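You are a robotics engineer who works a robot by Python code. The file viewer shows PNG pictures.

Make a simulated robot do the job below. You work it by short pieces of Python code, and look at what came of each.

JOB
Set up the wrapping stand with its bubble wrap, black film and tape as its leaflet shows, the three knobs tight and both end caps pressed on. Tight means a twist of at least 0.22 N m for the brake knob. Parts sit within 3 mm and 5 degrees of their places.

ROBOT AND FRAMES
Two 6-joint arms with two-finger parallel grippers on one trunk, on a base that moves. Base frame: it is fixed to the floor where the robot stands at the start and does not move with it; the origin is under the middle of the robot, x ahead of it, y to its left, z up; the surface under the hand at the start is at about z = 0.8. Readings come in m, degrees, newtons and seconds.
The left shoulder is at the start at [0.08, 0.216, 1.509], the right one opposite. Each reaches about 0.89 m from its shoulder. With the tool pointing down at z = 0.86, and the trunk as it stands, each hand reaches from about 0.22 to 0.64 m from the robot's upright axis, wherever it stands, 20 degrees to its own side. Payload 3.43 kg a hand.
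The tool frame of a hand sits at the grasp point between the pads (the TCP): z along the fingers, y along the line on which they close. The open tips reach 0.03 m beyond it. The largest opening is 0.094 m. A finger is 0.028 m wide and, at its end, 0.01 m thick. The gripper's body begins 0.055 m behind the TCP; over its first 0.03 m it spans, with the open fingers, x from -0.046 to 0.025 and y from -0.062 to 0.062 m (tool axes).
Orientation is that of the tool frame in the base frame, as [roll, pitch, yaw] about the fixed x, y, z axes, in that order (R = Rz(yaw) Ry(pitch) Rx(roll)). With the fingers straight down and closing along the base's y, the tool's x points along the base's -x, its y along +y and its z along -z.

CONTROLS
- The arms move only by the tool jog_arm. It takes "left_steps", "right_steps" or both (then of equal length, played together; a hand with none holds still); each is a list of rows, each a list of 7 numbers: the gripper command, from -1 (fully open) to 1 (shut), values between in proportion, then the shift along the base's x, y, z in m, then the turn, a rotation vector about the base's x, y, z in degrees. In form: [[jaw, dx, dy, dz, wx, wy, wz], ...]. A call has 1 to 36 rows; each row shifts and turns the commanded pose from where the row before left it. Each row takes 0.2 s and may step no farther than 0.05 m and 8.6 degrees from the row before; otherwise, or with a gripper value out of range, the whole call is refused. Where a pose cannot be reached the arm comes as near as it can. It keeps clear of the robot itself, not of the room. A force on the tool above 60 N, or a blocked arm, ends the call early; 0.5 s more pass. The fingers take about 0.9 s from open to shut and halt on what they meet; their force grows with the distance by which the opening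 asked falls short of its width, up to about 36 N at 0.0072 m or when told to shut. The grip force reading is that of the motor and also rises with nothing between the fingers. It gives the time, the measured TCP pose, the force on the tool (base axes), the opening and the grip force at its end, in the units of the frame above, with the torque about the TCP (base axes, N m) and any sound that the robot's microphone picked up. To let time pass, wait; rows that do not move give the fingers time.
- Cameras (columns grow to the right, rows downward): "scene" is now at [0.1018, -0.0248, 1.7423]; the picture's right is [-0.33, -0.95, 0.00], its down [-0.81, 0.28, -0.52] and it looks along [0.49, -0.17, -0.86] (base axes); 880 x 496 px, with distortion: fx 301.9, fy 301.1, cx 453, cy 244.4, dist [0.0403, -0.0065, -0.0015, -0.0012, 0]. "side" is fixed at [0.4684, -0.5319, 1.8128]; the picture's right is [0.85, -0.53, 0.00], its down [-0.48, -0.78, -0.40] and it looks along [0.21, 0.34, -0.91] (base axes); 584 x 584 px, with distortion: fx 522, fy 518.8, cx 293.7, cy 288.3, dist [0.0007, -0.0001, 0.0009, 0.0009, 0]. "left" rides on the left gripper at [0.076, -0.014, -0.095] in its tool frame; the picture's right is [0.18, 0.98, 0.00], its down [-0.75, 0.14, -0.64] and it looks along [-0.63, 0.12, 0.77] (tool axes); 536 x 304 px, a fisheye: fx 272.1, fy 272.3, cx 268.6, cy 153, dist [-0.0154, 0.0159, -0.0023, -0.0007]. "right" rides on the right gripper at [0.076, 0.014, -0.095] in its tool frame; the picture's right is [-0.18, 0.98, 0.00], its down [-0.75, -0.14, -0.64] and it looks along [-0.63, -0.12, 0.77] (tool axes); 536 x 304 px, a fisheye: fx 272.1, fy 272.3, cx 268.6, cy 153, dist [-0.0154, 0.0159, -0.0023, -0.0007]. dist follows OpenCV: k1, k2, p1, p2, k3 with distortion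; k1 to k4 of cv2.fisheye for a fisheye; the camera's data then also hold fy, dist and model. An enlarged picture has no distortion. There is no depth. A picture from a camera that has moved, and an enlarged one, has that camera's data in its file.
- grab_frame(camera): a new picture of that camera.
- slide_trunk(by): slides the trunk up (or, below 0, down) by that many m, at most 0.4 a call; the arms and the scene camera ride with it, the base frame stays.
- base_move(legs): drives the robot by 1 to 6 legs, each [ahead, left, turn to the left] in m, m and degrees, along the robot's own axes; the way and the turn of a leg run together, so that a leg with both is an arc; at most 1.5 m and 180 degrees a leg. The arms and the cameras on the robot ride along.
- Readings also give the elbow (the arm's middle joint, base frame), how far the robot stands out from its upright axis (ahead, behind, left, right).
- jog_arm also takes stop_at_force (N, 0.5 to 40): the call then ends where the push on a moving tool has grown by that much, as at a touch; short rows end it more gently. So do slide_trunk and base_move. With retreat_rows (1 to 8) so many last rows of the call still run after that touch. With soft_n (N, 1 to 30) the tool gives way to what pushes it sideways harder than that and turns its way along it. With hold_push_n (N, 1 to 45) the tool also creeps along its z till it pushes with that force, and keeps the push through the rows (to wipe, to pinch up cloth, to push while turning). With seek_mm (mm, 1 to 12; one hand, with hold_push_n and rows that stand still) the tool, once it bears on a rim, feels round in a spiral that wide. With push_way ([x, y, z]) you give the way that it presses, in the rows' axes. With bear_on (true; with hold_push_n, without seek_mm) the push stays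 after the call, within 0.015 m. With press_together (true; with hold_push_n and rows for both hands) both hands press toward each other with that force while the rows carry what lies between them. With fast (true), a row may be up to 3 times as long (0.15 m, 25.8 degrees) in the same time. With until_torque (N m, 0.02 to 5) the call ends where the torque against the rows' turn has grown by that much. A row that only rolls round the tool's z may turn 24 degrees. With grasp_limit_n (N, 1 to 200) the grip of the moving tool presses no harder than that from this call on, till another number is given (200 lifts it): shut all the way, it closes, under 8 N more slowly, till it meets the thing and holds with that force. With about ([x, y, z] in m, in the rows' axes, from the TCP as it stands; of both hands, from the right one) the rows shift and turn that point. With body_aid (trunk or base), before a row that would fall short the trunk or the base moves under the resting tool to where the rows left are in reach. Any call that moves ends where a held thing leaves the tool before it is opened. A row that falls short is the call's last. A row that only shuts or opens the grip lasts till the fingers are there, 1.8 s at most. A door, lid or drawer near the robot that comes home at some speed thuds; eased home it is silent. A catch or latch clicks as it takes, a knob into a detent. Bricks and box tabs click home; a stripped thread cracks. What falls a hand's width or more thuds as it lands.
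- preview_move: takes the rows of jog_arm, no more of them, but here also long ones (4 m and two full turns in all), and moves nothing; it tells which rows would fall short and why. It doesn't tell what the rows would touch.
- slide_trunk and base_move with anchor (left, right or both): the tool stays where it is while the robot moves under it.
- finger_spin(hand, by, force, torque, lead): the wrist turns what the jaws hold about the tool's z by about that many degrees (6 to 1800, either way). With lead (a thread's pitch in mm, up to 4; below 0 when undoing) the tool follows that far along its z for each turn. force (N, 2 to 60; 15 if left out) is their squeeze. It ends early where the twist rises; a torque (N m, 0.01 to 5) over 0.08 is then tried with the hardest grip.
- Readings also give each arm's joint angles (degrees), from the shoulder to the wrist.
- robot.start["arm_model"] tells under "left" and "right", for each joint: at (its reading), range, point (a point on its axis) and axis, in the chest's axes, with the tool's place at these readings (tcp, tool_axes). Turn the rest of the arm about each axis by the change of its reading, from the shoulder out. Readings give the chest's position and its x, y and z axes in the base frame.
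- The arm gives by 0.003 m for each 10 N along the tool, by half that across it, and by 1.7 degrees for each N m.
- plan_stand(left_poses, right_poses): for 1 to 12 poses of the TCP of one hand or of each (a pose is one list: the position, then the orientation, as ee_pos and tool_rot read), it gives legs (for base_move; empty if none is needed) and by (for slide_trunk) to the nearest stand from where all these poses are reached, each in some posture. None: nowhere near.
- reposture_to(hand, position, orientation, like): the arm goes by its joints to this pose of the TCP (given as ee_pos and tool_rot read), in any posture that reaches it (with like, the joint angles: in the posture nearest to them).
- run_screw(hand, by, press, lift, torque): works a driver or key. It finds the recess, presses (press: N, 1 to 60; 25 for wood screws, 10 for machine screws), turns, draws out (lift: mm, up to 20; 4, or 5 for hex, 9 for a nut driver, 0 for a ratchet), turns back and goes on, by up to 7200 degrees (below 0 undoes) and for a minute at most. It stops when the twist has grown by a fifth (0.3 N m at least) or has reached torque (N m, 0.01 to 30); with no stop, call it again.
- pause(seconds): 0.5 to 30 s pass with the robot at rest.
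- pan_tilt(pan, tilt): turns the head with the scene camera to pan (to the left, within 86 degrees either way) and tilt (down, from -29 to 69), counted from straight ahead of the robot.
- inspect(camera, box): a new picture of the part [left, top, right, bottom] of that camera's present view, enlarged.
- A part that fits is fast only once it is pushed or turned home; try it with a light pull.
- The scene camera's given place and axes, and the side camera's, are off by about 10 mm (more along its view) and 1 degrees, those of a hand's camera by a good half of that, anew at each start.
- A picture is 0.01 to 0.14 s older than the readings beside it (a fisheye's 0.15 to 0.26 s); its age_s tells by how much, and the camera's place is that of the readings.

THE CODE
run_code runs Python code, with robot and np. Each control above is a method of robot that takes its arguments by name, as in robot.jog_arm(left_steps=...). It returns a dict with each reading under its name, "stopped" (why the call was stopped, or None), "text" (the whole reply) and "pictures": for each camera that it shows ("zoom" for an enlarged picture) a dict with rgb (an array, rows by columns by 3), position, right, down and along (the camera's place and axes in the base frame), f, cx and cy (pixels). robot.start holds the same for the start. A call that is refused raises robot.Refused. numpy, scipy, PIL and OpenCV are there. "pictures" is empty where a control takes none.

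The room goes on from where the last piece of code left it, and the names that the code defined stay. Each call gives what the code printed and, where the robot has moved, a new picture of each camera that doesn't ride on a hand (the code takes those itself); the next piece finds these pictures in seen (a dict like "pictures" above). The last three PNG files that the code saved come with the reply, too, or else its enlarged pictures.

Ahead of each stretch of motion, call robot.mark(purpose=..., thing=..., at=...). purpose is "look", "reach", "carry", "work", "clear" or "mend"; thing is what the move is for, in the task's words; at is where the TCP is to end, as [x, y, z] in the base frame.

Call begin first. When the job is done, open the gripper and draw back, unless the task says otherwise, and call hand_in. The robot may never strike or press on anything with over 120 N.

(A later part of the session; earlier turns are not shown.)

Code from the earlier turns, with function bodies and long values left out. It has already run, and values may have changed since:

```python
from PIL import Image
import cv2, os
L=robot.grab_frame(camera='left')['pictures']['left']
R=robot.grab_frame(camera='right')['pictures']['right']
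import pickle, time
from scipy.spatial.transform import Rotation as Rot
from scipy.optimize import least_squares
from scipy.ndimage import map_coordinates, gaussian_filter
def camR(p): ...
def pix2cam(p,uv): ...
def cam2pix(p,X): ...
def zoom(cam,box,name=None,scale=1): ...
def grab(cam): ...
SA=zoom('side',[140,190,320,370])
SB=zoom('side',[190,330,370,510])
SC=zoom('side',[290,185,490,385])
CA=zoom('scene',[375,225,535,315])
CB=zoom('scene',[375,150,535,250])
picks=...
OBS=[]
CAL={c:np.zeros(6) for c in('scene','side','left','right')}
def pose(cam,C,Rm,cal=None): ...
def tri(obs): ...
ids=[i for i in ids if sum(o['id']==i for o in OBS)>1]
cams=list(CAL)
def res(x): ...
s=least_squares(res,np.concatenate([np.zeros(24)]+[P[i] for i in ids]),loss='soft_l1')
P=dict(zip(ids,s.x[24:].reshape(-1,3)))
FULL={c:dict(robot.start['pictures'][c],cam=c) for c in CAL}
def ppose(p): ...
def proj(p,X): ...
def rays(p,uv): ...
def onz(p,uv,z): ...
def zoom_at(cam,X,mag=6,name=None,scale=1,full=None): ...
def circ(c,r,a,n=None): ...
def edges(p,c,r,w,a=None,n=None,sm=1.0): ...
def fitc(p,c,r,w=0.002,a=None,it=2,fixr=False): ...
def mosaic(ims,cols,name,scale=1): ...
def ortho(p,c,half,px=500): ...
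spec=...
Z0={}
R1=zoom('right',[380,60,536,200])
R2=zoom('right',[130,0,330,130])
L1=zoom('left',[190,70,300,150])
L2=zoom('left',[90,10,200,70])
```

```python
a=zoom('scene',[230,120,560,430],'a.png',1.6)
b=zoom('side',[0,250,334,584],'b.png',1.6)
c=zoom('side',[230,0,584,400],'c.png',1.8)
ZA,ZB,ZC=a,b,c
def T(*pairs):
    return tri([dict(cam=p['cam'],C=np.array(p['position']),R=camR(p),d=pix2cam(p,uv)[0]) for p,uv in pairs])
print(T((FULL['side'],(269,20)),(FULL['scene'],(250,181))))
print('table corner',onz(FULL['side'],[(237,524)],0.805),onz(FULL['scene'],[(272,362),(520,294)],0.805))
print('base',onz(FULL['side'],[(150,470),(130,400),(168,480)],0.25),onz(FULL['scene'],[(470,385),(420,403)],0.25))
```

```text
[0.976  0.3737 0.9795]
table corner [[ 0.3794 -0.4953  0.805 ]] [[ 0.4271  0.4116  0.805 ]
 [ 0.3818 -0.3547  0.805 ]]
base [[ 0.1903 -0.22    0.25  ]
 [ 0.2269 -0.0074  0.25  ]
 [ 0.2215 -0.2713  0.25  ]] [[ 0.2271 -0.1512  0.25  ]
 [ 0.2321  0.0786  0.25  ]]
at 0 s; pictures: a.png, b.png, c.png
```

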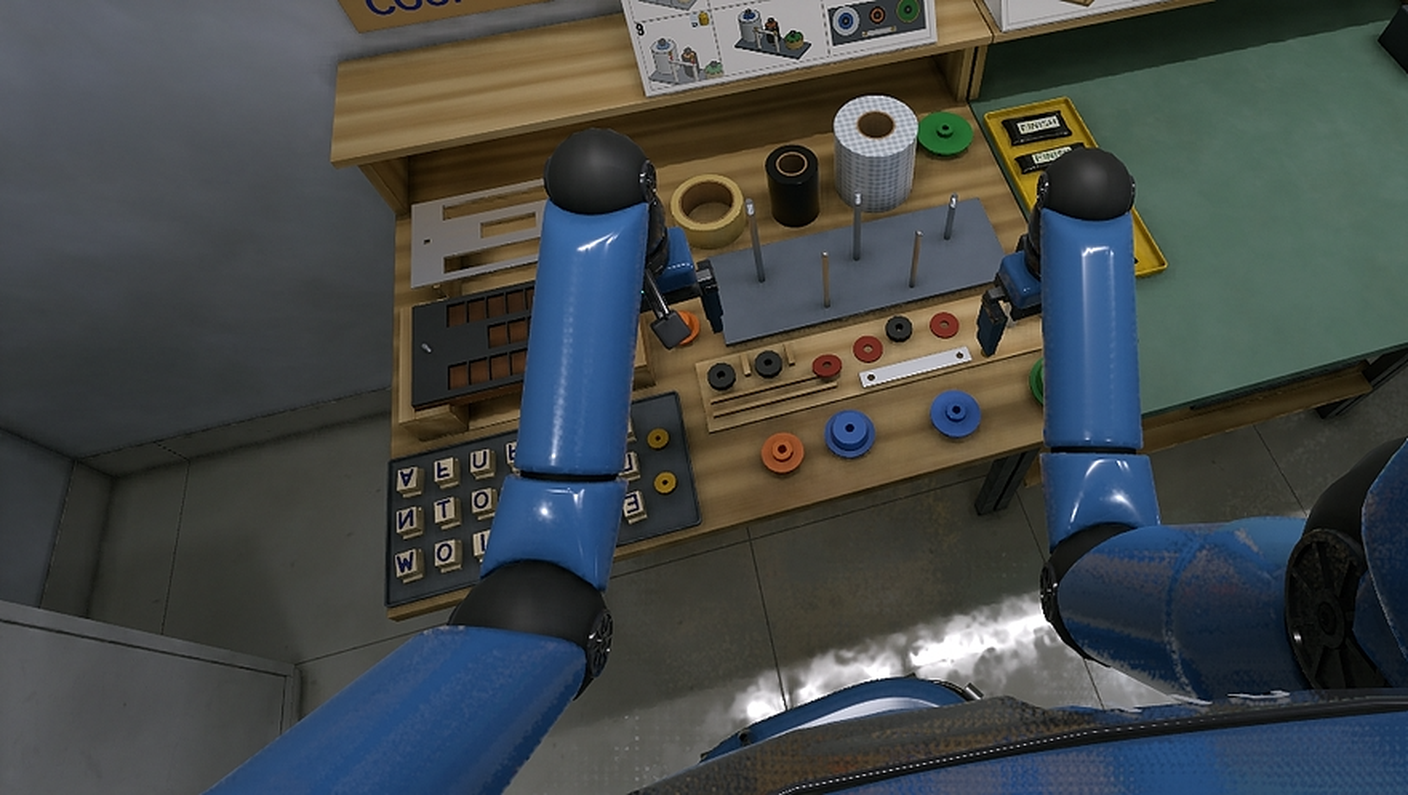

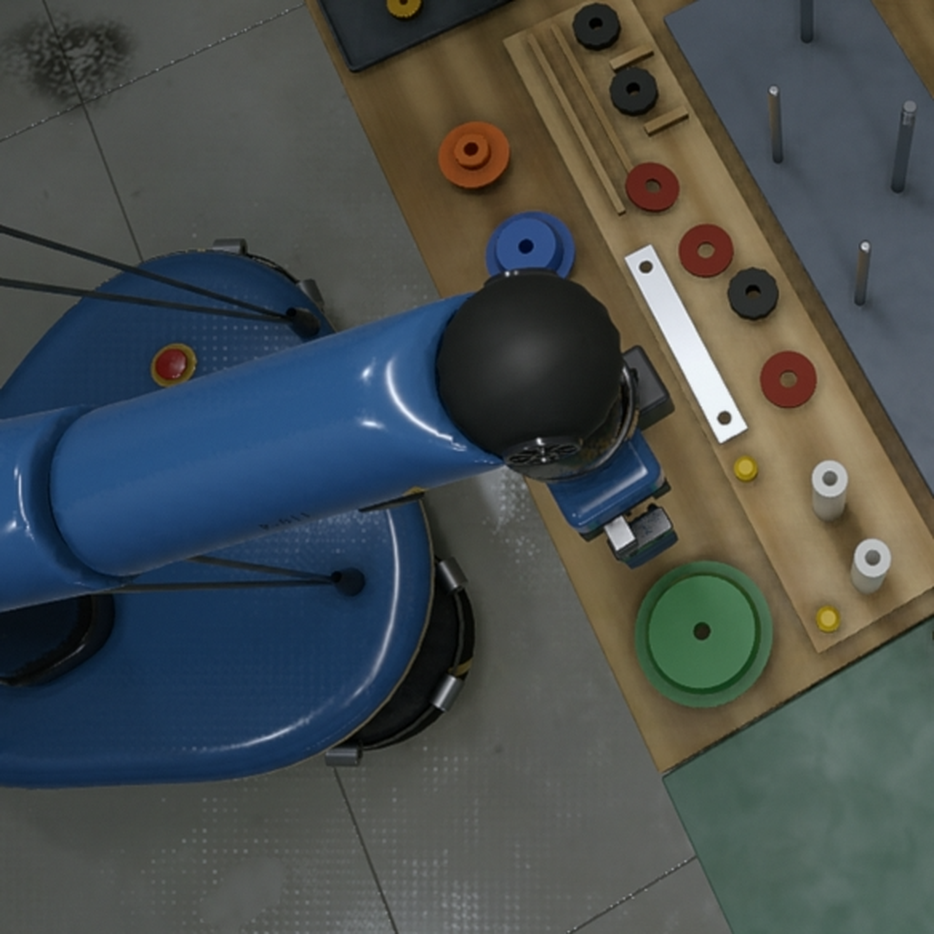

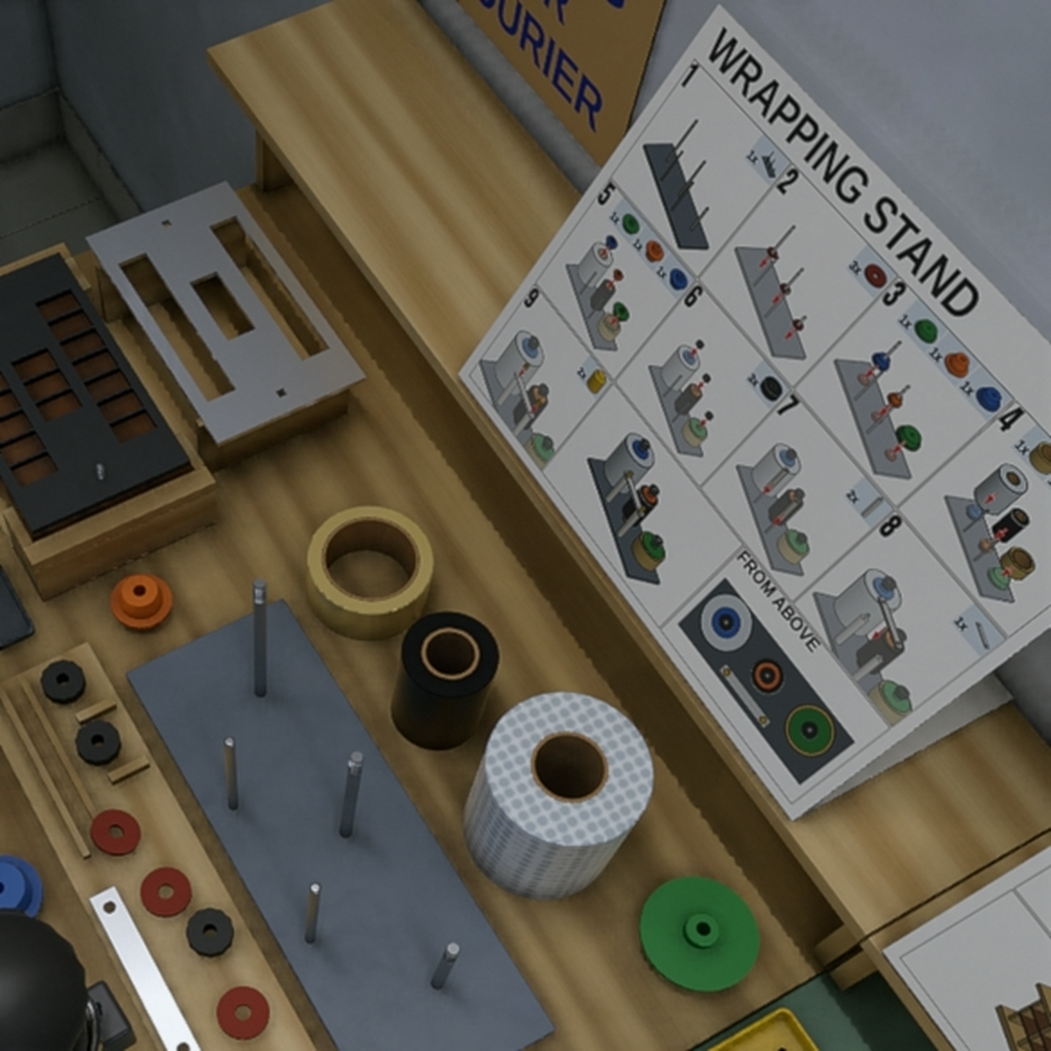

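```python
print('shelf FL',T((ZC,(209/1.8,51/1.8)),(ZA,(332/1.6,160/1.6))))
print('shelf FR',T((ZC,(864/1.8,940/1.8)),(ZA,(990/1.6,33/1.6))))
print('leaf LL',T((ZC,(459/1.8,375/1.8)),(ZA,(646/1.6,95/1.6))),'LR',T((ZC,(794/1.8,820/1.8)),(ZA,(938/1.6,42/1.6))))
print('leaf top',T((FULL['side'],(467,3)),(FULL['scene'],(347,56))))
AM=robot.start['arm_model']
def fk(h,q,chest):
    m=AM[h]; Rr=np.eye(3);t=np.zeros(3); pts=[]
    for i in range(7):
        p=np.array(m['point'][i]); pts.append(Rr@p+t+chest)
        if i==2: continue
        Ri=Rot.from_rotvec(np.array(m['axis'][i])*np.radians(q[i]-m['at'][i])).as_matrix()
        t=t+Rr@(p-Ri@p); Rr=Rr@Ri
    return Rr@np.array(m['tcp'])+t+chest, Rr@np.array(m['tool_axes']).T, pts
RD=np.diag([-1.,1,-1])
def ori(yaw=0,tilt=0): # tilt>0: fingers point ahead (away from the camera side)
    return Rot.from_euler('z',yaw,degrees=True).as_matrix()@Rot.from_euler('y',-tilt,degrees=True).as_matrix()@RD
idx=[0,1,3,4,5,6]
def ik(h,pos,Rm,chest,q0=None):
    m=AM[h]; q0=np.array(q0 if q0 is not None else m['at'],float); lo=np.array(m['range'])[idx,0];hi=np.array(m['range'])[idx,1]
    def f(x):
        q=np.zeros(7);q[idx]=x;p,Rr,_=fk(h,q,chest); return np.r_[(p-pos)*1000,np.degrees(Rot.from_matrix(Rr@Rm.T).as_rotvec())*3]
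    s=least_squares(f,np.clip(q0[idx],lo+.01,hi-.01),bounds=(lo,hi),max_nfev=40); q=np.zeros(7);q[idx]=s.x
    return q,np.linalg.norm(s.fun)
tests=dict(gL=((.442,-.441,.85),0,0),gLup=((.442,-.441,.97),0,0),bL=((.467,-.153,.85),0,0),bUup=((.446,-.288,.97),0,0),oU=((.467,-.065,.85),0,0),oL=((.687,.0145,.85),0,0),tape=((.82,-.07,.86),0,0),film=((.844,-.196,.90),0,0),bub=((.81,-.325,.93),0,0),gU=((.89,-.461,.855),0,20),s1hi=((.685,-.111,1.13),0,0),s1k=((.727,-.111,1.06),0,0),s1lo=((.727,-.111,.85),0,0),s2hi=((.719,-.25,1.08),0,0),p1hi=((.656,-.185,1.08),0,0),r1up=((.555,-.415,1.05),0,0),s3=((.711,-.388,.85),0,0))
t0=time.time()
for bx in(.16,.2,.24):
  for cz in(1.509,1.45,1.40,1.35):
    o=[]
    for k,(p,y,t) in tests.items():
        q,e=ik('right',np.array(p),ori(y,t),np.array([bx,0,cz]))
        if e>1:o.append(f'{k}:{e:.0f}')
    print(bx,cz,o)
print(time.time()-t0)
```

```text
shelf FL [0.9794 0.3778 0.976 ]
shelf FR [ 0.9247 -0.5299  0.9762]
leaf LL [ 0.9584 -0.0296  0.9816] LR [ 0.9338 -0.4469  0.9797]
leaf top [ 1.1125 -0.0387  1.2361]
0.16 1.509 ['tape:46', 'film:32', 'bub:5', 'gU:84', 's1hi:29', 'p1hi:11', 'r1up:1']
0.16 1.45 ['tape:20', 'film:9', 'gU:53', 's1hi:57', 's1k:12', 's2hi:28', 'p1hi:40', 'r1up:31']
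0.16 1.4 ['gLup:19', 'bUup:13', 'tape:1', 'gU:30', 's1hi:80', 's1k:37', 's2hi:52', 'p1hi:64', 'r1up:55']
0.16 1.35 ['gLup:42', 'bUup:36', 'gU:11', 's1hi:102', 's1k:61', 's2hi:75', 'p1hi:87', 'r1up:78']
0.2 1.509 ['tape:23', 'film:8', 'gU:59', 's1hi:36', 's2hi:7', 'p1hi:16', 'r1up:4']
0.2 1.45 ['gU:27', 's1hi:64', 's1k:23', 's2hi:37', 'p1hi:45', 'r1up:33']
0.2 1.4 ['gLup:18', 'bUup:8', 'gU:5', 's1hi:87', 's1k:47', 's2hi:61', 'p1hi:69', 'r1up:57']
0.2 1.35 ['gLup:41', 'bUup:39', 's1hi:110', 's1k:71', 's2hi:84', 'p1hi:92', 'r1up:80']
0.24 1.509 ['gU:34', 's1hi:40', 's2hi:14', 'p1hi:19', 'r1up:5']
0.24 1.45 ['gU:3', 's1hi:69', 's1k:30', 's2hi:43', 'p1hi:47', 'r1up:33']
0.24 1.4 ['gLup:17', 'bUup:1', 's1hi:92', 's1k:54', 's2hi:66', 'p1hi:71', 'r1up:57']
0.24 1.35 ['gLup:40', 'bUup:48', 's1hi:115', 's1k:78', 's2hi:90', 'p1hi:94', 'r1up:80']
10.882946729660034
at 0 s; pictures: none, as the robot has not moved
```

```python
from scipy.spatial.transform import Slerp
print('cabinet floor corner',onz(FULL['scene'],[(235,383)],0.0))
ST={'r':robot.start}; LOG=[]
def meas(h,r=None):
    r=r or ST['r']; return np.array(r[h+'_ee_pos'],float),Rot.from_euler('xyz',r[h+'_tool_rot'],degrees=True).as_matrix()
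CMD={h:meas(h) for h in('left','right')}; JAW={'left':-1.,'right':-1.}
def jaw(w): return float(np.clip(1-2*w/0.094,-1,1))
def rotv(A,B): return np.degrees(Rot.from_matrix(B@A.T).as_rotvec())
def plan(h,wps,v=0.044,w=7.5,rnd=0.05,ease=True,nmin=1,n=None,start=None):
    """wps: (pos, R or None, jaw or None[, speed]); corners are rounded"""
    p0,R0=start or CMD[h]; K=[(np.array(p0),R0,JAW[h],v)]
    for x in wps:
        K.append((np.array(x[0],float),K[-1][1] if len(x)<2 or x[1] is None else x[1],K[-1][2] if len(x)<3 or x[2] is None else x[2],x[3] if len(x)>3 else v))
    m=len(K)-1; Ls=[np.linalg.norm(K[i+1][0]-K[i][0]) for i in range(m)]
    sl=Slerp(np.arange(m+1),Rot.from_matrix([k[1] for k in K])); u=np.linspace(0,m,200*m+1)
    lin=lambda t:np.column_stack([np.interp(t,np.arange(m+1),[k[0][j] for k in K]) for j in range(3)])
    X=lin(u)
    for i in range(1,m):
        r=rnd[i-1] if hasattr(rnd,'__len__') else rnd
        if r<=0 or min(Ls[i-1],Ls[i])<1e-6: continue
        a=min(r/Ls[i-1],.5);b=min(r/Ls[i],.5);A,B=lin(np.array([i-a,i+b]));sel=(u>=i-a)&(u<=i+b)
        t=np.where(u[sel]<=i,.5*(u[sel]-(i-a))/a,.5+.5*(u[sel]-i)/b)[:,None]; X[sel]=(1-t)**2*A+2*t*(1-t)*K[i][0]+t**2*B
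    Rs=sl(u); seg=np.minimum(u[:-1].astype(int),m-1); vs=np.array([K[i+1][3] for i in seg])
    ds=np.maximum(np.linalg.norm(np.diff(X,axis=0),axis=1)/vs,np.degrees((Rs[1:]*Rs[:-1].inv()).magnitude())/w)+1e-9
    S=np.r_[0,np.cumsum(ds)]
    N=n or max(nmin,int(np.ceil(S[-1]+(1.6 if ease else 0)-1e-6)))
    wt=np.ones(N)
    if ease and N>=4: wt[[0,-1]]=.4; wt[[1,-2]]=.8
    uu=np.interp(np.r_[0,np.cumsum(wt)]/wt.sum()*S[-1],S,u); uu[-1]=m
    Xs=np.column_stack([np.interp(uu,u,X[:,j]) for j in range(3)]); Rm=sl(uu).as_matrix()
    J=[K[min(int(np.ceil(t-1e-9)),m)][2] for t in uu]
    return [[float(J[i+1])]+[float(x) for x in np.r_[Xs[i+1]-Xs[i],rotv(Rm[i],Rm[i+1])]] for i in range(N)]
def integ(pR,rows):
    p,Rm=pR;p=p.copy();out=[]
    for r in rows: p=p+r[1:4]; Rm=Rot.from_rotvec(np.radians(r[4:7])).as_matrix()@Rm; out.append((p,Rm))
    return out
def show(r,h='right'):
    p,Rm=meas(h,r)
    print(f"t={r['time_s']} {h} pos={p} err={(p-CMD[h][0])*1000} rerr={rotv(CMD[h][1],Rm).round(1)} F={r[h+'_ft_force']} T={r[h+'_ft_torque']} w={r[h+'_grip_width']} g={r[h+'_finger_force']} chestz={r['chest position'][2]} stop={r['stopped']}")
    extra=[l for l in r['text'].split('\n') if not any(l.startswith(k) for k in('time_s','left_','right_','trunk travel','robot x','stands out','chest ','head pan'))]
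    if extra: print('   ',extra)
def run(right=None,left=None,**kw):
    a={}
    if right is not None: a['right_steps']=right
    if left is not None: a['left_steps']=left
    r=robot.jog_arm(**a,**kw); ST['r']=r; LOG.append((a,kw,{k:v for k,v in r.items() if k!='pictures'}))
    for h,rows in(('right',right),('left',left)):
        if rows is None: continue
        CMD[h]=integ(CMD[h],rows)[-1]; JAW[h]=rows[-1][0]; show(r,h)
    return r
def prev(right=None,left=None):
    a={}
    if right is not None: a['right_steps']=right
    if left is not None: a['left_steps']=left
    t=robot.preview_move(**a)['text']; print('preview:',t); return t
BM=np.array([0.21,-0.04,0])
RL=ori(-76,52); camL=np.array([0.55,0.31,1.02]); pL=camL-RL@np.array([.076,-.014,-.095])
print(pL, RL@np.array([-.63,.12,.77]))
q,e=ik('left',pL,RL,np.array([.21,-.04,1.509])); print(q,e,np.array(fk('left',q,np.array([.21,-.04,1.509]))[2]))
q,e=ik('left',pL,RL,np.array([.21,-.04,1.43]),q); print(q,e)
rowsL=plan('left',[(pL-BM,RL)]); print(len(rowsL)); prev(left=rowsL)
for k,(p,y,t) in tests.items():
    q,e=ik('right',np.array(p),ori(y,t),np.array([.21,-.04,1.509])); print(k,q.round(0),round(e))
```

```text
cabinet floor corner [[0.6607 0.9654 0.    ]]
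[0.593  0.1953 1.0214] [ 0.3571 -0.9361  0.0224]
[  33.7245   -6.1455    0.      103.2848   52.0731 -109.901   -96.6038] 3.695178137312358e-12 [[0.2896 0.1757 1.6111]
 [0.2897 0.1758 1.5092]
 [0.2799 0.1693 1.4012]
 [0.288  0.1746 1.145 ]
 [0.3757 0.2331 1.1209]
 [0.5539 0.3521 1.1476]
 [0.5673 0.2985 1.1045]]
[  33.6217   -6.0658    0.      116.8226   56.9904 -115.      -84.4253] 9.721159101306093
14
preview: every row is in reach
gL [ 51. -16.   0.  95.  -0. -79. -51.] 0
gLup [  51.  -18.    0.  119.   -0. -100.  -51.] 0
bL [-30. -21.   0.  99.   0. -78.  30.] 0
bUup [ 12. -32.   0. 127.   0. -95. -12.] 0
oU [-47. -13.   0.  93.   0. -80.  47.] 0
oL [-34.  27.   0.  42.   0. -69.  34.] 0
tape [-19.  45.   0.  12.   0. -52.  19.] 24
film [ -6.  48.   0.  12.   0. -60.   6.] 3
bub [  8.  30.   0.  52.   0. -82.  -8.] 0
gU [ 21.  44.   0.  12.  11. -32. -28.] 42
s1hi [ -20.   12.    0.  114.    0. -115.   20.] 36
s1k [ -18.   19.    0.   93.    0. -112.   18.] 0
s1lo [-18.  22.   0.  51.   0. -72.  18.] 0
s2hi [  -1.   14.    0.  104.    0. -115.    1.] 9
p1hi [ -11.    4.    0.  116.    0. -115.   11.] 17
r1up [  31.   -5.    0.  122.    0. -115.  -31.] 5
s3 [ 17.  18.   0.  57.   0. -75. -17.] 0
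at 0 s; pictures: scene, side
```

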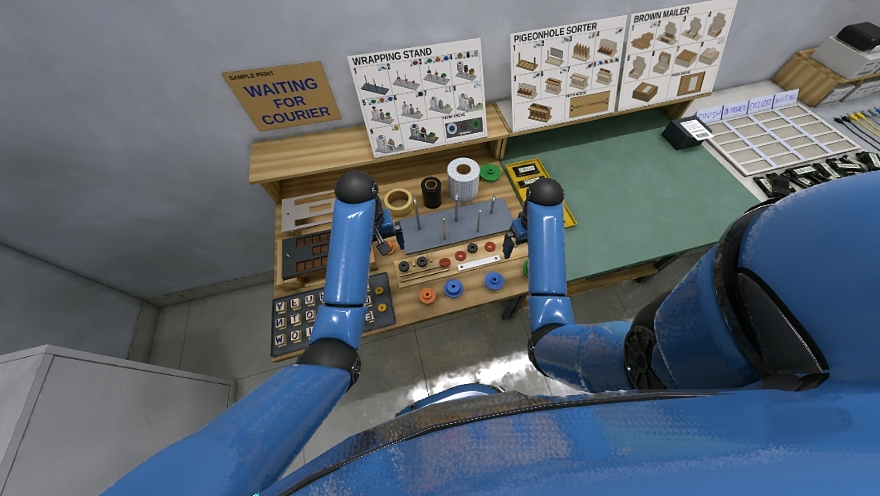

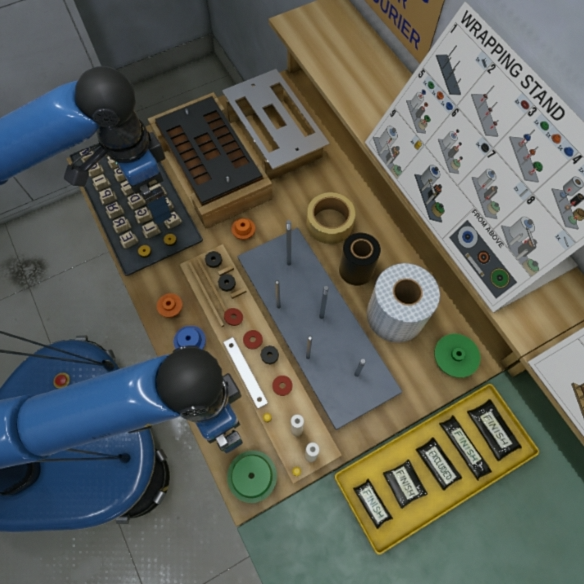

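```python
RAD=dict(k1=.0053,k2=.0053,k3=.0053,bL=.0055,bU=.0055,oU=.0055,oL=.0055,gL=.0055,gU=.0055,r1=.0046,r2=.0046,h1=.005,h2=.005,s1=.004,s2=.004,s3=.004,p1=.0025,p2=.0025,tape=.038,film=.019,bub=.025,w2=.006,w3=.006)
LM={k:P[k].copy() for k in RAD}; GONE=set(); VIEWS=[]
def findc(z,c,r,search=0.003,a=None,n=None):
    """circle of known radius near c in its plane: coarse search, then edge fit"""
    c=np.array(c,float); key='_s1'
    if key not in z: z[key]=[gaussian_filter(z['rgb'][...,k].astype(float),1) for k in range(3)]
    aa=a if a is not None else np.linspace(0,2*np.pi,48,endpoint=False)
    u0=proj(z,c)[0]; Jx=(proj(z,c+[.001,0,0])[0]-u0)*1000; Jy=(proj(z,c+[0,.001,0])[0]-u0)*1000
    pxm=np.sqrt(abs(Jx[0]*Jy[1]-Jx[1]*Jy[0])); dr=max(1.5/pxm,0.00025)
    if search>0:
        A=proj(z,circ(c,r-dr,aa,n));B=proj(z,circ(c,r+dr,aa,n)); g=np.arange(-search,search+1e-9,dr*.7); G=np.stack(np.meshgrid(g,g),-1).reshape(-1,2); D=G[:,:1]*Jx+G[:,1:]*Jy
        f=lambda Q:np.stack([map_coordinates(im,[Q[None,:,1]+D[:,1:],Q[None,:,0]+D[:,:1]],order=1,mode='nearest') for im in z[key]],-1)
        sc=np.sqrt(np.linalg.norm(f(A)-f(B),axis=-1)).mean(1); c[:2]+=G[sc.argmax()]
    rr=r; aa=a if a is not None else np.linspace(0,2*np.pi,90,endpoint=False)
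    for it in range(2):
        e,g=edges(z,c,rr,max(3/pxm,0.0005),aa,n)
        if len(e)<10: return None
        C,d=rays(z,e); nn=np.array([0,0,1.]) if n is None else np.array(n); X=C+d*(((c-C)@nn)/(d@nn))[:,None]
        def ff(x):
            cc=np.array([x[0],x[1],c[2]-((x[0]-c[0])*nn[0]+(x[1]-c[1])*nn[1])/nn[2]]); return (np.linalg.norm(X-cc,axis=1)-x[2])*pxm
        s=least_squares(ff,[c[0],c[1],rr],loss='cauchy',f_scale=.4,x_scale=.001); c=np.array([s.x[0],s.x[1],c[2]-((s.x[0]-c[0])*nn[0]+(s.x[1]-c[1])*nn[1])/nn[2]]);rr=s.x[2]
    inl=(np.abs(s.fun)<.7).sum()/len(aa)
    return dict(c=c,r=rr,inl=inl,e=e,pxm=pxm,uv=proj(z,c)[0])
def draw(z,f,half=None,size=200,col=(0,255,0)):
    h=int(half or max(20,1.7*f['r']*f['pxm'])); u,v=f['uv']; k=size/(2*h)
    M=np.array([[k,0,size/2-k*u],[0,k,size/2-k*v]]); im=cv2.warpAffine(z['rgb'],M,(size,size),flags=cv2.INTER_CUBIC)
    for q in f['e'][::3]: cv2.circle(im,tuple(int(round(t)) for t in M@[q[0],q[1],1]),1,col,-1)
    return im
ZDIR='/workdir/runs/start0'
def observe(cam,ids=None,search=0.003,add=True,name=None,minl=.72):
    full=grab(cam); FULL[cam]=full; H,W=full['rgb'].shape[:2]; C,Rm=ppose(full); ob={}; ims=[]
    for k in (ids or [k for k in LM if k not in GONE]):
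        v=(LM[k]-C)@Rm
        if v[2]<0.03: continue
        uv=proj(full,LM[k])[0]
        if not(8<uv[0]<W-8 and 8<uv[1]<H-8): continue
        rp=(RAD[k]+search)/np.linalg.norm(v)*full['f']*1.4; h=max(rp,(W if cam!='scene' else H)/12)
        z=zoom(cam,[max(0,uv[0]-h),max(0,uv[1]-h),min(W,uv[0]+h),min(H,uv[1]+h)])
        f=findc(z,LM[k],RAD[k],search)
        if f is None: continue
        ok=f['inl']>minl and abs(f['r']-RAD[k])<0.00025+.03*RAD[k]
        im=draw(z,f,col=(0,255,0) if ok else (255,0,0)); cv2.putText(im,f"{k} {f['r']*2000:.1f} {f['inl']:.2f}",(2,14),0,.5,(255,255,0),1); ims.append(im)
        if ok:
            d=(f['c']-C)@Rm; ob[k]=(d/np.linalg.norm(d),f['r']/np.linalg.norm(d))
    V=dict(cam=cam,C=np.array(full['position']),R=camR(full),ob=ob,t=ST['r']['time_s'],tool=meas(cam) if cam in CMD else None,cmd=CMD.get(cam))
    if add: VIEWS.append(V)
    if name and ims: mosaic(ims,8,name)
    V['ims']=ims
    return V
ims=[]
for c in cams:
    V=observe(c); print(c,list(V['ob'])); ims+=V['ims']+[np.zeros((200,200,3),np.uint8)]
mosaic(ims,10,'a.png')
```

```text
scene ['k1', 'k2', 'k3', 'bL', 'bU', 'oU', 'gU', 'h1', 'h2', 's1', 's2', 'p1', 'p2', 'tape', 'film', 'bub']
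side ['k1', 'k2', 'k3', 'bL', 'oU', 'oL', 'gL', 'gU', 'r1', 'r2', 'h1', 'h2', 's1', 's2', 's3', 'p1', 'p2', 'tape', 'film', 'bub', 'w3']
left ['k1', 'k2', 'k3', 'oL', 'h1', 'w2', 'w3']
right ['k1', 'k2', 'k3', 'bL', 'bU', 'oU', 'oL', 'gL', 'r1', 'h1', 'h2', 'w3']
at 0 s; pictures: a.png
```

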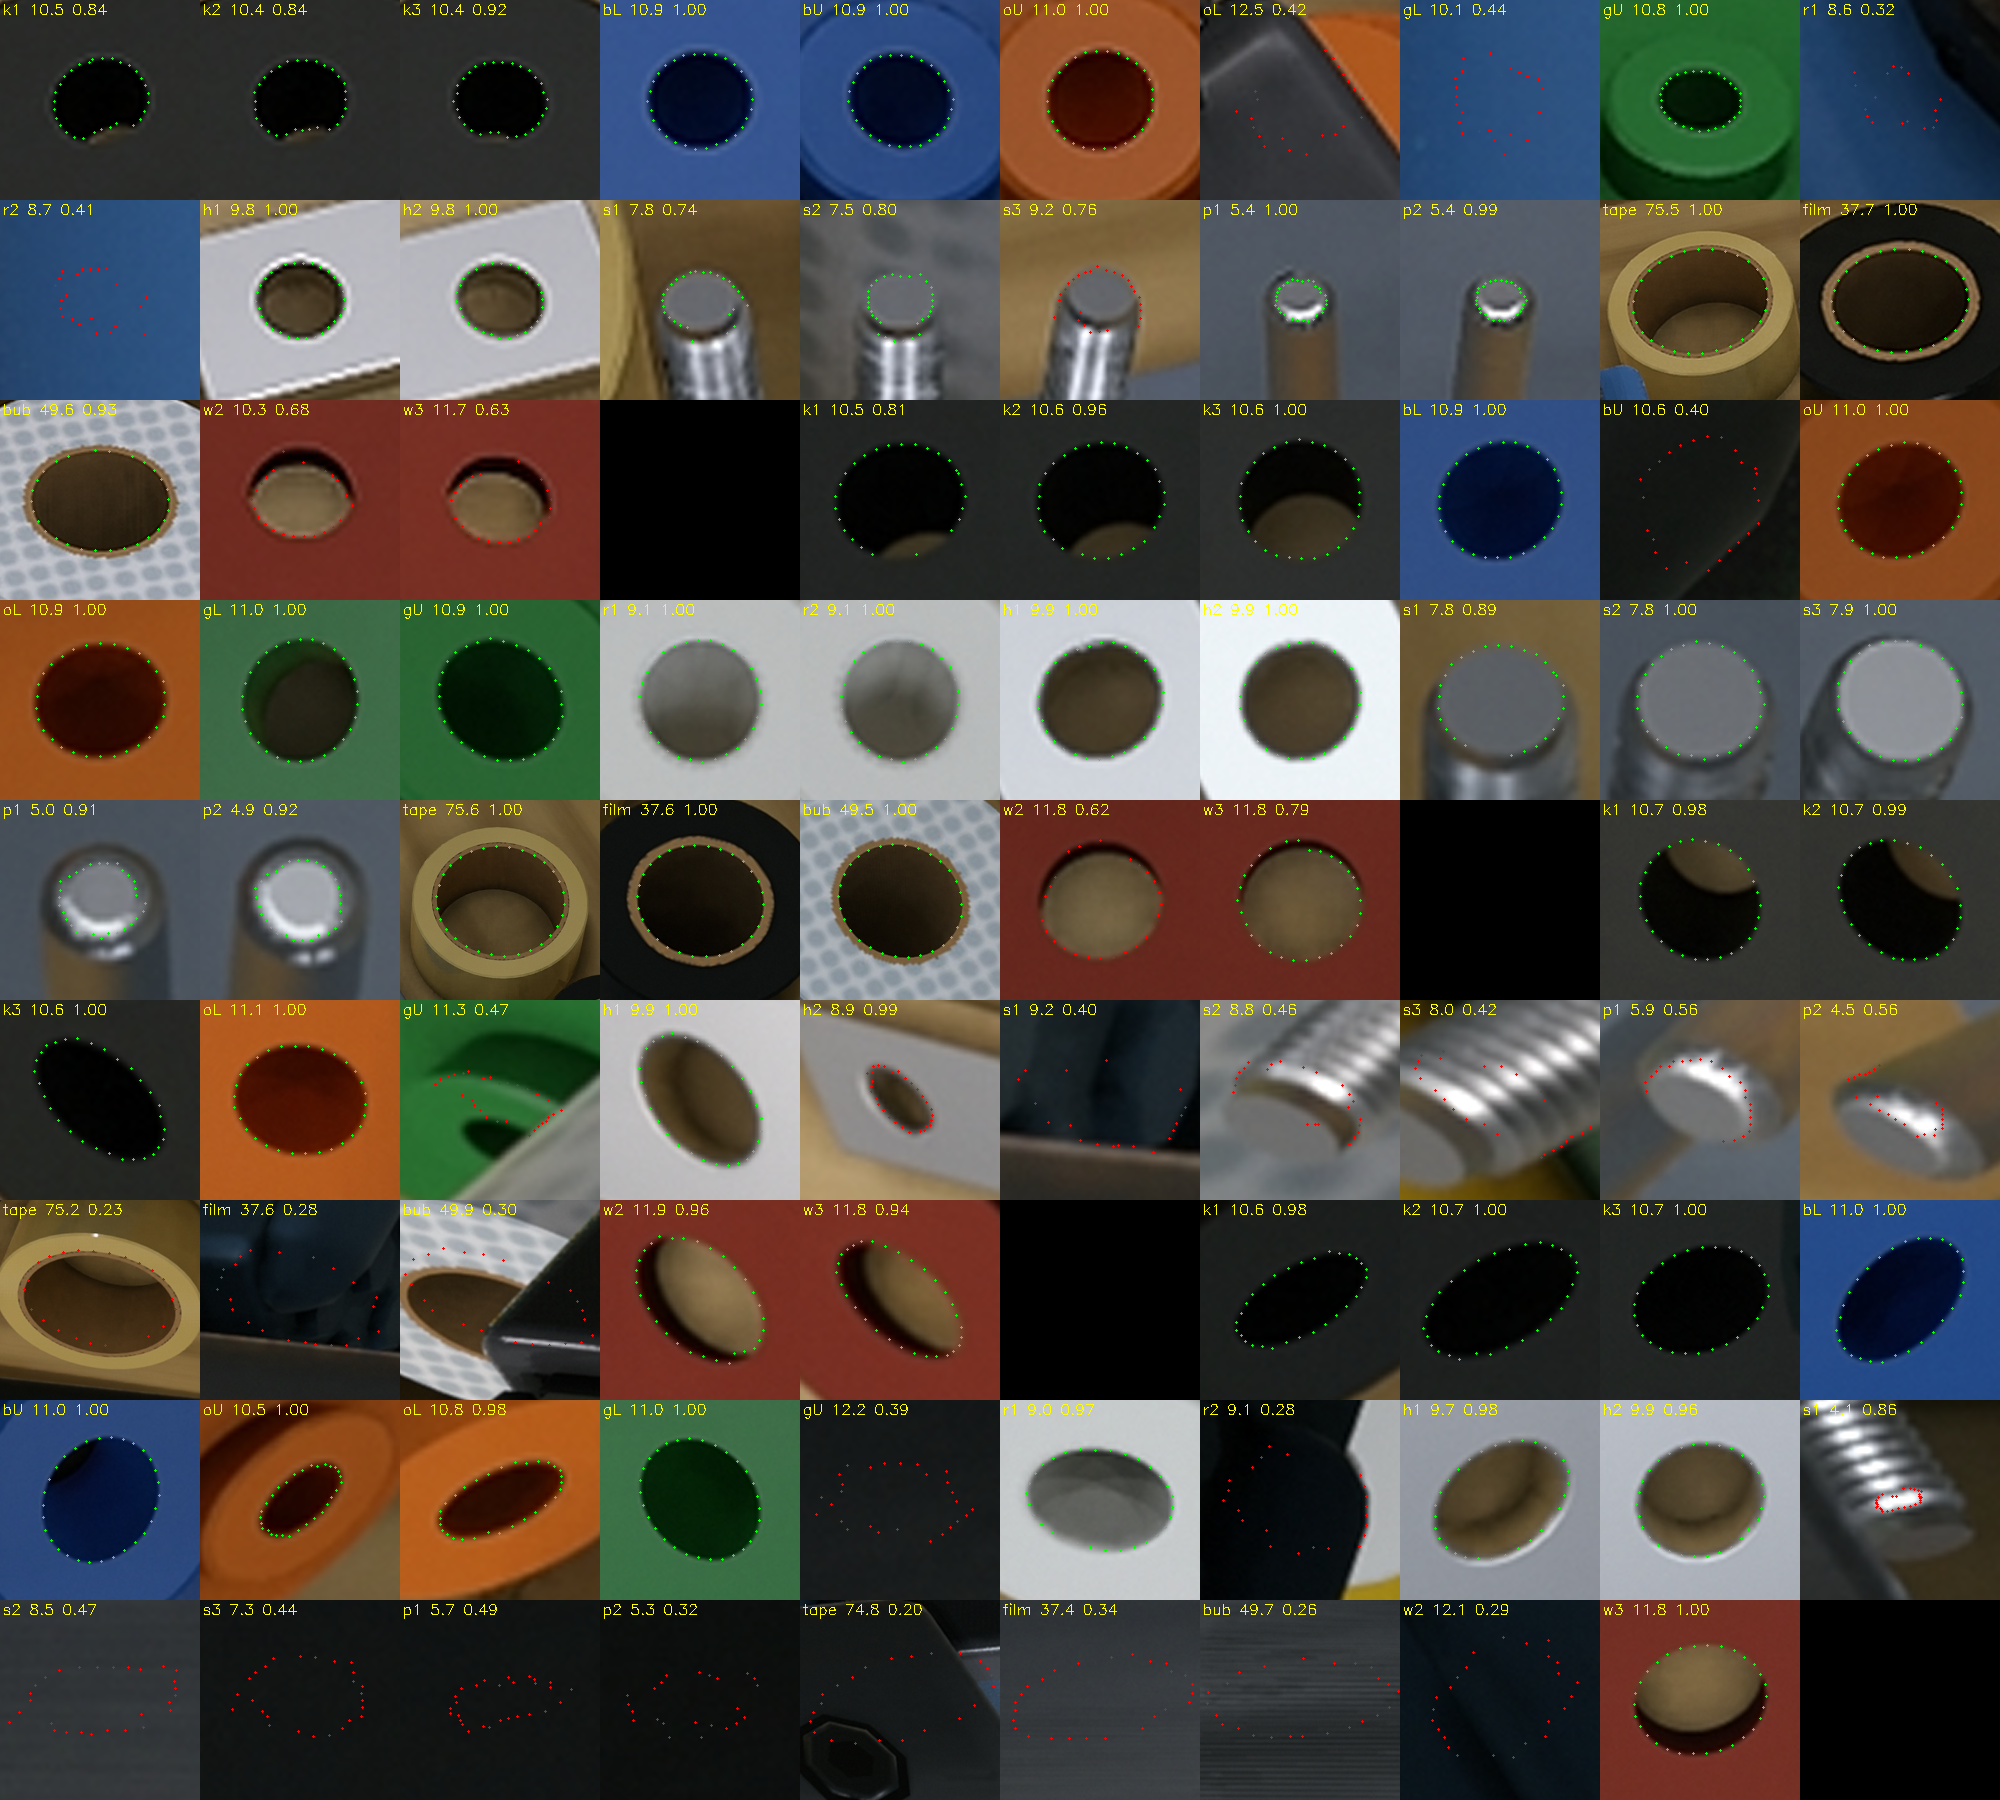

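```python
from scipy.sparse import lil_matrix
VS={'scene':(.0008,.001),'side':(1e-5,1e-5),'left':(.0008,.0015),'right':(.0008,.0015)}
FS={c:0. for c in cams}
def vpose(V,cal=None,dl=None):
    dl=V.get('dl',np.zeros(6)) if dl is None else dl
    return pose(V['cam'],V['C']+dl[:3],Rot.from_rotvec(dl[3:]).as_matrix()@V['R'],cal)
def bundle(verbose=True,views=None):
    vs=[V for V in (views or VIEWS) if len(V['ob'])]; ks=sorted({k for V in vs for k in V['ob']}); ki={k:i for i,k in enumerate(ks)}
    n0=28;n1=n0+6*len(vs); L0=np.array([LM[k] for k in ks])
    pre=[(np.array([ki[k] for k in V['ob']]),np.array([o[0] for o in V['ob'].values()]),np.array([(2.2 if k[0] in 'spw' else 1) for k in V['ob']])) for V in vs]
    def f(x,split=False):
        cal={c:x[6*i:6*i+6] for i,c in enumerate(cams)}; X=x[n1:].reshape(-1,3); out=[];per=[]
        for j,V in enumerate(vs):
            dl=x[n0+6*j:n0+6*j+6]; C,Rm=vpose(V,cal,dl); ii,d,wk=pre[j]; v=(X[ii]-C)@Rm; ds=np.linalg.norm(v,axis=1)[:,None]
            v=v*[1+x[24+cams.index(V['cam'])]]*[1,1,0]+v*[0,0,1]; v/=np.linalg.norm(v,axis=1)[:,None]
            e=(v-d)*ds; per.append(e); out.append((e/(wk[:,None]*np.hypot(.00005,ds*(.00015 if V['cam'] in('scene','side') else .0003)))).ravel())
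            a,b=VS[V['cam']]; out.append(dl/np.r_[[a]*3,[b]*3])
        for i,c in enumerate(cams):
            k=1 if c in('scene','side') else .55
            out+=[cal[c][:3]/(k*np.array([.006,.006,.01])),cal[c][3:]/(k*.012),x[24+i:25+i]/.0005]
        out.append((X-L0).ravel()/.02)
        return per if split else np.concatenate(out)
    x0=np.r_[np.concatenate([CAL[c] for c in cams]),[FS[c] for c in cams],np.concatenate([V.get('dl',np.zeros(6)) for V in vs]),L0.ravel()]
    s=least_squares(f,x0,loss='soft_l1',f_scale=2,x_scale=.001,max_nfev=25)
    for i,c in enumerate(cams): CAL[c]=s.x[6*i:6*i+6]; FS[c]=s.x[24+i]
    for j,V in enumerate(vs): V['dl']=s.x[n0+6*j:n0+6*j+6]
    for k in ks: LM[k]=s.x[n1+3*ki[k]:n1+3*ki[k]+3].copy()
    if verbose:
        sd=np.sqrt(np.diag(np.linalg.inv(s.jac.T@s.jac)))
        for i,c in enumerate(cams): print(c,(CAL[c][:3]*1000).round(1),np.degrees(CAL[c][3:]).round(2),'sd',(sd[6*i:6*i+3]*1000).round(1),np.degrees(sd[6*i+3:6*i+6]).round(2),'f',round(FS[c],4))
        for V,e in list(zip(vs,f(s.x,True)))[-12:]:
            n=np.linalg.norm(e,axis=1)*1000; print(V['cam'],V['t'],len(n),'dl',(V['dl'][:3]*1000).round(1),np.degrees(V['dl'][3:]).round(2),'med',np.median(n).round(2),{k:round(q,1) for k,q in zip(V['ob'],n) if q>.4})
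        if verbose==2:
            for k in ks: print(k,LM[k],sum(k in V['ob'] for V in vs))
bundle(2)
robot.mark(purpose='clear',thing='left hand, out of the way of the wrapping stand',at=(pL-BM).tolist())
r=run(left=rowsL)
robot.mark(purpose='reach',thing='washer',at=[0.657,-0.394,1.023])
r=robot.base_move(legs=[[0.21,-0.04,0]]); ST['r']=r; print(r['text'])
```

```text
scene [0.2 0.5 3.5] [ 0.01 -0.02 -0.  ] sd [3.7 3.7 5.6] [0.24 0.23 0.23] f 0.0
side [-0.1  1.  -9.2] [-0.06  0.41  0.13] sd [3.9 3.3 5.7] [0.2  0.23 0.23] f 0.0
left [-0.8 -1.   0.9] [ 0.24 -0.    0.28] sd [2.4 2.4 2.9] [0.28 0.24 0.23] f 0.0
right [ 1.2  0.4 -0.3] [-0.07  0.15 -0.27] sd [2.3 2.1 2.8] [0.23 0.22 0.23] f -0.0
scene 0.0 16 dl [ 0. -0. -0.] [ 0. -0.  0.] med 0.03 {}
side 0.0 21 dl [-0. -0.  0.] [-0. -0. -0.] med 0.03 {}
left 0.0 7 dl [-0.  -0.  -0.1] [ 0.01  0.01 -0.01] med 0.03 {}
right 0.0 12 dl [0.  0.1 0. ] [-0.   -0.    0.01] med 0.03 {}
bL [ 0.467  -0.152   0.8366] 3
bU [ 0.4468 -0.2873  0.8364] 2
bub [ 0.8539 -0.3246  0.9322] 2
film [ 0.8447 -0.1958  0.9077] 2
gL [ 0.4428 -0.4409  0.8357] 2
gU [ 0.9002 -0.4614  0.8375] 2
h1 [ 0.5329 -0.2045  0.8185] 4
h2 [ 0.5255 -0.3278  0.818 ] 3
k1 [ 0.5948 -0.019   0.8305] 4
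k2 [ 0.5923 -0.0819  0.8303] 4
k3 [ 0.5871 -0.2642  0.83  ] 4
oL [0.6879 0.0157 0.8379] 3
oU [ 0.4675 -0.0646  0.8368] 3
p1 [ 0.6561 -0.1844  0.9447] 2
p2 [ 0.6488 -0.3077  0.9443] 2
r1 [ 0.5549 -0.4149  0.9218] 2
r2 [ 0.5518 -0.4676  0.9213] 1
s1 [ 0.7274 -0.1109  0.9934] 2
s2 [ 0.7192 -0.25    0.968 ] 2
s3 [ 0.7114 -0.387   0.9152] 1
tape [ 0.8613 -0.069   0.8559] 2
w2 [ 0.5761 -0.2159  0.8166] 1
w3 [ 0.5771 -0.3276  0.8168] 3
t=3.3 left pos=[0.3817 0.2344 1.0215] err=[-1.3143 -0.9492  0.099 ] rerr=[-0.3 -0.1  0. ] F=[0.1, 0.5, -0.2] T=[-0.02, 0.03, -0.02] w=0.0939 g=0.0 chestz=1.5087 stop=None
    ["left joints allow a turn about the tool's z of: [70.0, -260.0]"]
time_s: 5.9
left_ee_pos: [0.5957, 0.1944, 1.0216]
left_tool_rot: [180.0, 52.3, 104.0]
left_ft_force: [-0.3, 0.1, -0.3]
left_ft_torque: [0.01, -0.03, 0.01]
left_grip_width: 0.0939
left_finger_force: 0.1
left_joint angles: [33.8, -6.3, 0.0, 103.4, 52.3, -109.8, -96.6]
left_elbow: [0.2902, 0.174, 1.1435]
right_ee_pos: [0.6582, -0.3941, 1.0239]
right_tool_rot: [-179.9, -0.1, 179.9]
right_ft_force: [0.1, -0.1, 0.2]
right_ft_torque: [0.01, -0.01, 0.05]
right_grip_width: 0.0939
right_finger_force: 0.1
right_joint angles: [20.7, 7.0, 0.0, 103.1, 0.0, -110.1, -20.8]
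right_elbow: [0.3689, -0.2848, 1.1534]
trunk travel left (down, up): [-0.84, 0.0]
robot x, y, heading: [0.2147, -0.0396, -0.2]
stands out: [0.494, 0.386, 0.454, 0.416]
chest position: [0.2132, -0.0401, 1.5084]
chest axes: [[1.0, -0.0017, 0.0009], [0.0017, 1.0, -0.0005], [-0.0009, 0.0005, 1.0]]
head pan, tilt: [-19.0, 59.0]
at 6 s; pictures: scene, side
```

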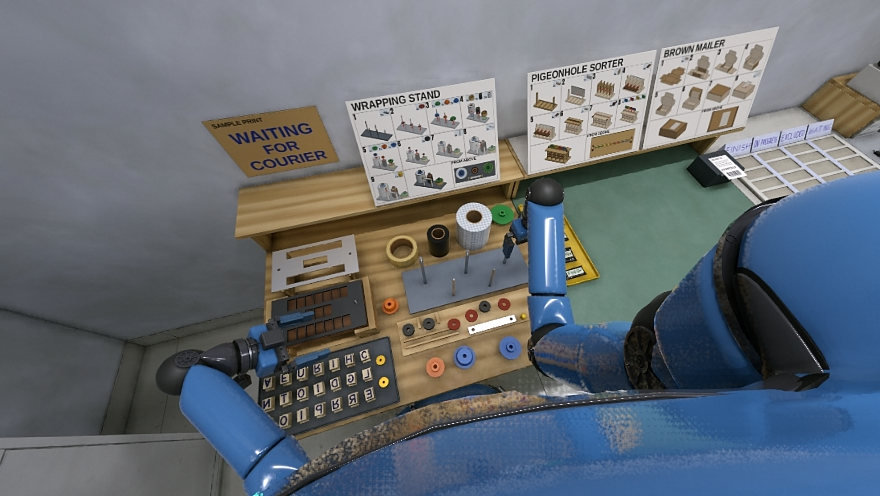

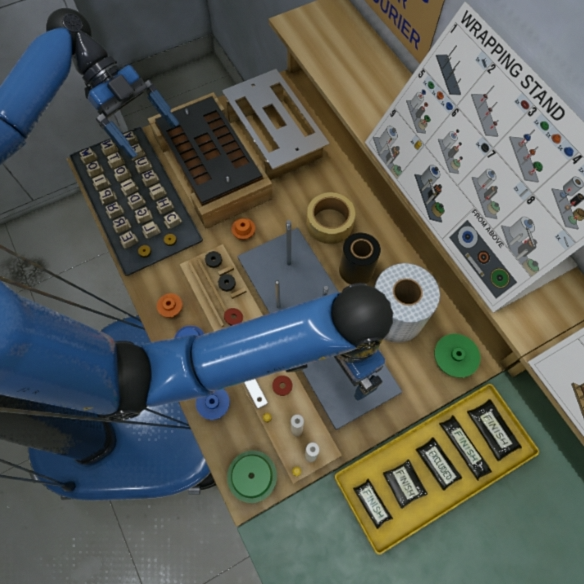

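```python
CMD['right']=(meas('right')[0],RD.copy()); CMD['left']=meas('left')
ims=[]
for c in ('scene','left','right'):
    V=observe(c,search=.004); print(c,list(V['ob'])); ims+=V['ims']+[np.zeros((200,200,3),np.uint8)]
mosaic(ims,10,'a.png')
bundle(2)
mosaic([FULL['left']['rgb'],FULL['right']['rgb']],1,'b.png',2)
def camtool(V):
    p,Rm=V['tool']; return Rm.T@(V['C']-p)*1000, np.degrees(Rot.from_matrix(Rm.T@V['R']).as_rotvec())
for V in VIEWS:
    if V['tool']: print(V['cam'],*camtool(V))
```

```text
scene ['k1', 'k2', 'k3', 'bL', 'bU', 'oU', 'oL', 'gU', 'h1', 'h2', 's1', 's2', 'p1', 'p2', 'tape', 'film', 'bub', 'w3']
left ['gL']
right ['gU', 's2', 's3', 'tape']
scene [-0.6  0.4  3.2] [-0.06 -0.04  0.24] sd [3.1 2.7 3.6] [0.15 0.17 0.18] f 0.0
side [-1.1  2.9 -8. ] [0.08 0.42 0.34] sd [3.1 3.1 3.9] [0.16 0.17 0.17] f 0.0
left [ 0.3 -0.7  1.3] [0.17 0.03 0.52] sd [1.9 2.3 2.4] [0.2  0.18 0.19] f 0.0
right [ 3.4 -0.6  0.6] [-0.06  0.18 -0.02] sd [2.  1.8 2.1] [0.16 0.18 0.18] f -0.0
scene 0.0 16 dl [ 0.4  0.  -0.3] [ 0.01 -0.01 -0.  ] med 0.05 {}
side 0.0 21 dl [-0. -0.  0.] [-0. -0. -0.] med 0.03 {}
left 0.0 7 dl [-0.1 -0.1 -0. ] [-0.01  0.03 -0.03] med 0.04 {}
right 0.0 12 dl [-0.8 -0.4  0.3] [-0.02  0.02 -0.01] med 0.03 {}
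scene 5.9 18 dl [-0.4 -0.   0.3] [-0.    0.01  0.  ] med 0.06 {}
left 5.9 1 dl [ 0.2 -0.   0.1] [-0.01 -0.    0.03] med 0.02 {}
right 5.9 4 dl [ 0.8  0.6 -0.3] [ 0.02 -0.03  0.02] med 0.02 {}
bL [ 0.4669 -0.1499  0.8362] 4
bU [ 0.4463 -0.2851  0.8356] 3
bub [ 0.8531 -0.3241  0.9314] 3
film [ 0.8444 -0.1952  0.9072] 3
gL [ 0.4418 -0.4386  0.8346] 3
gU [ 0.8989 -0.4607  0.8363] 4
h1 [ 0.5326 -0.2026  0.8179] 5
h2 [ 0.5248 -0.3258  0.8172] 4
k1 [ 0.5952 -0.0174  0.8304] 5
k2 [ 0.5925 -0.0803  0.8301] 5
k3 [ 0.5866 -0.2625  0.8292] 5
oL [0.6884 0.017  0.838 ] 4
oU [ 0.4678 -0.0626  0.8366] 4
p1 [ 0.6559 -0.1833  0.9443] 3
p2 [ 0.6481 -0.3065  0.9435] 3
r1 [ 0.5539 -0.4132  0.9207] 2
r2 [ 0.5505 -0.4661  0.9213] 1
s1 [ 0.7273 -0.1102  0.9932] 3
s2 [ 0.7186 -0.2492  0.9676] 4
s3 [ 0.7101 -0.3861  0.9153] 2
tape [ 0.8613 -0.0684  0.8559] 4
w2 [ 0.576  -0.2144  0.8156] 1
w3 [ 0.5764 -0.3258  0.8159] 4
left [ 75.1    -12.4356 -94.2218] [-33.1406 -27.6821  75.8341]
right [ 77.3632  15.5    -93.4651] [-29.1819 -35.0643  95.9091]
left [ 77.3466 -16.0611 -95.9867] [-33.2224 -27.5177  76.0119]
right [ 77.7867  13.001  -93.6872] [-29.0672 -34.9792  95.9516]
at 6 s; pictures: a.png, b.png
```

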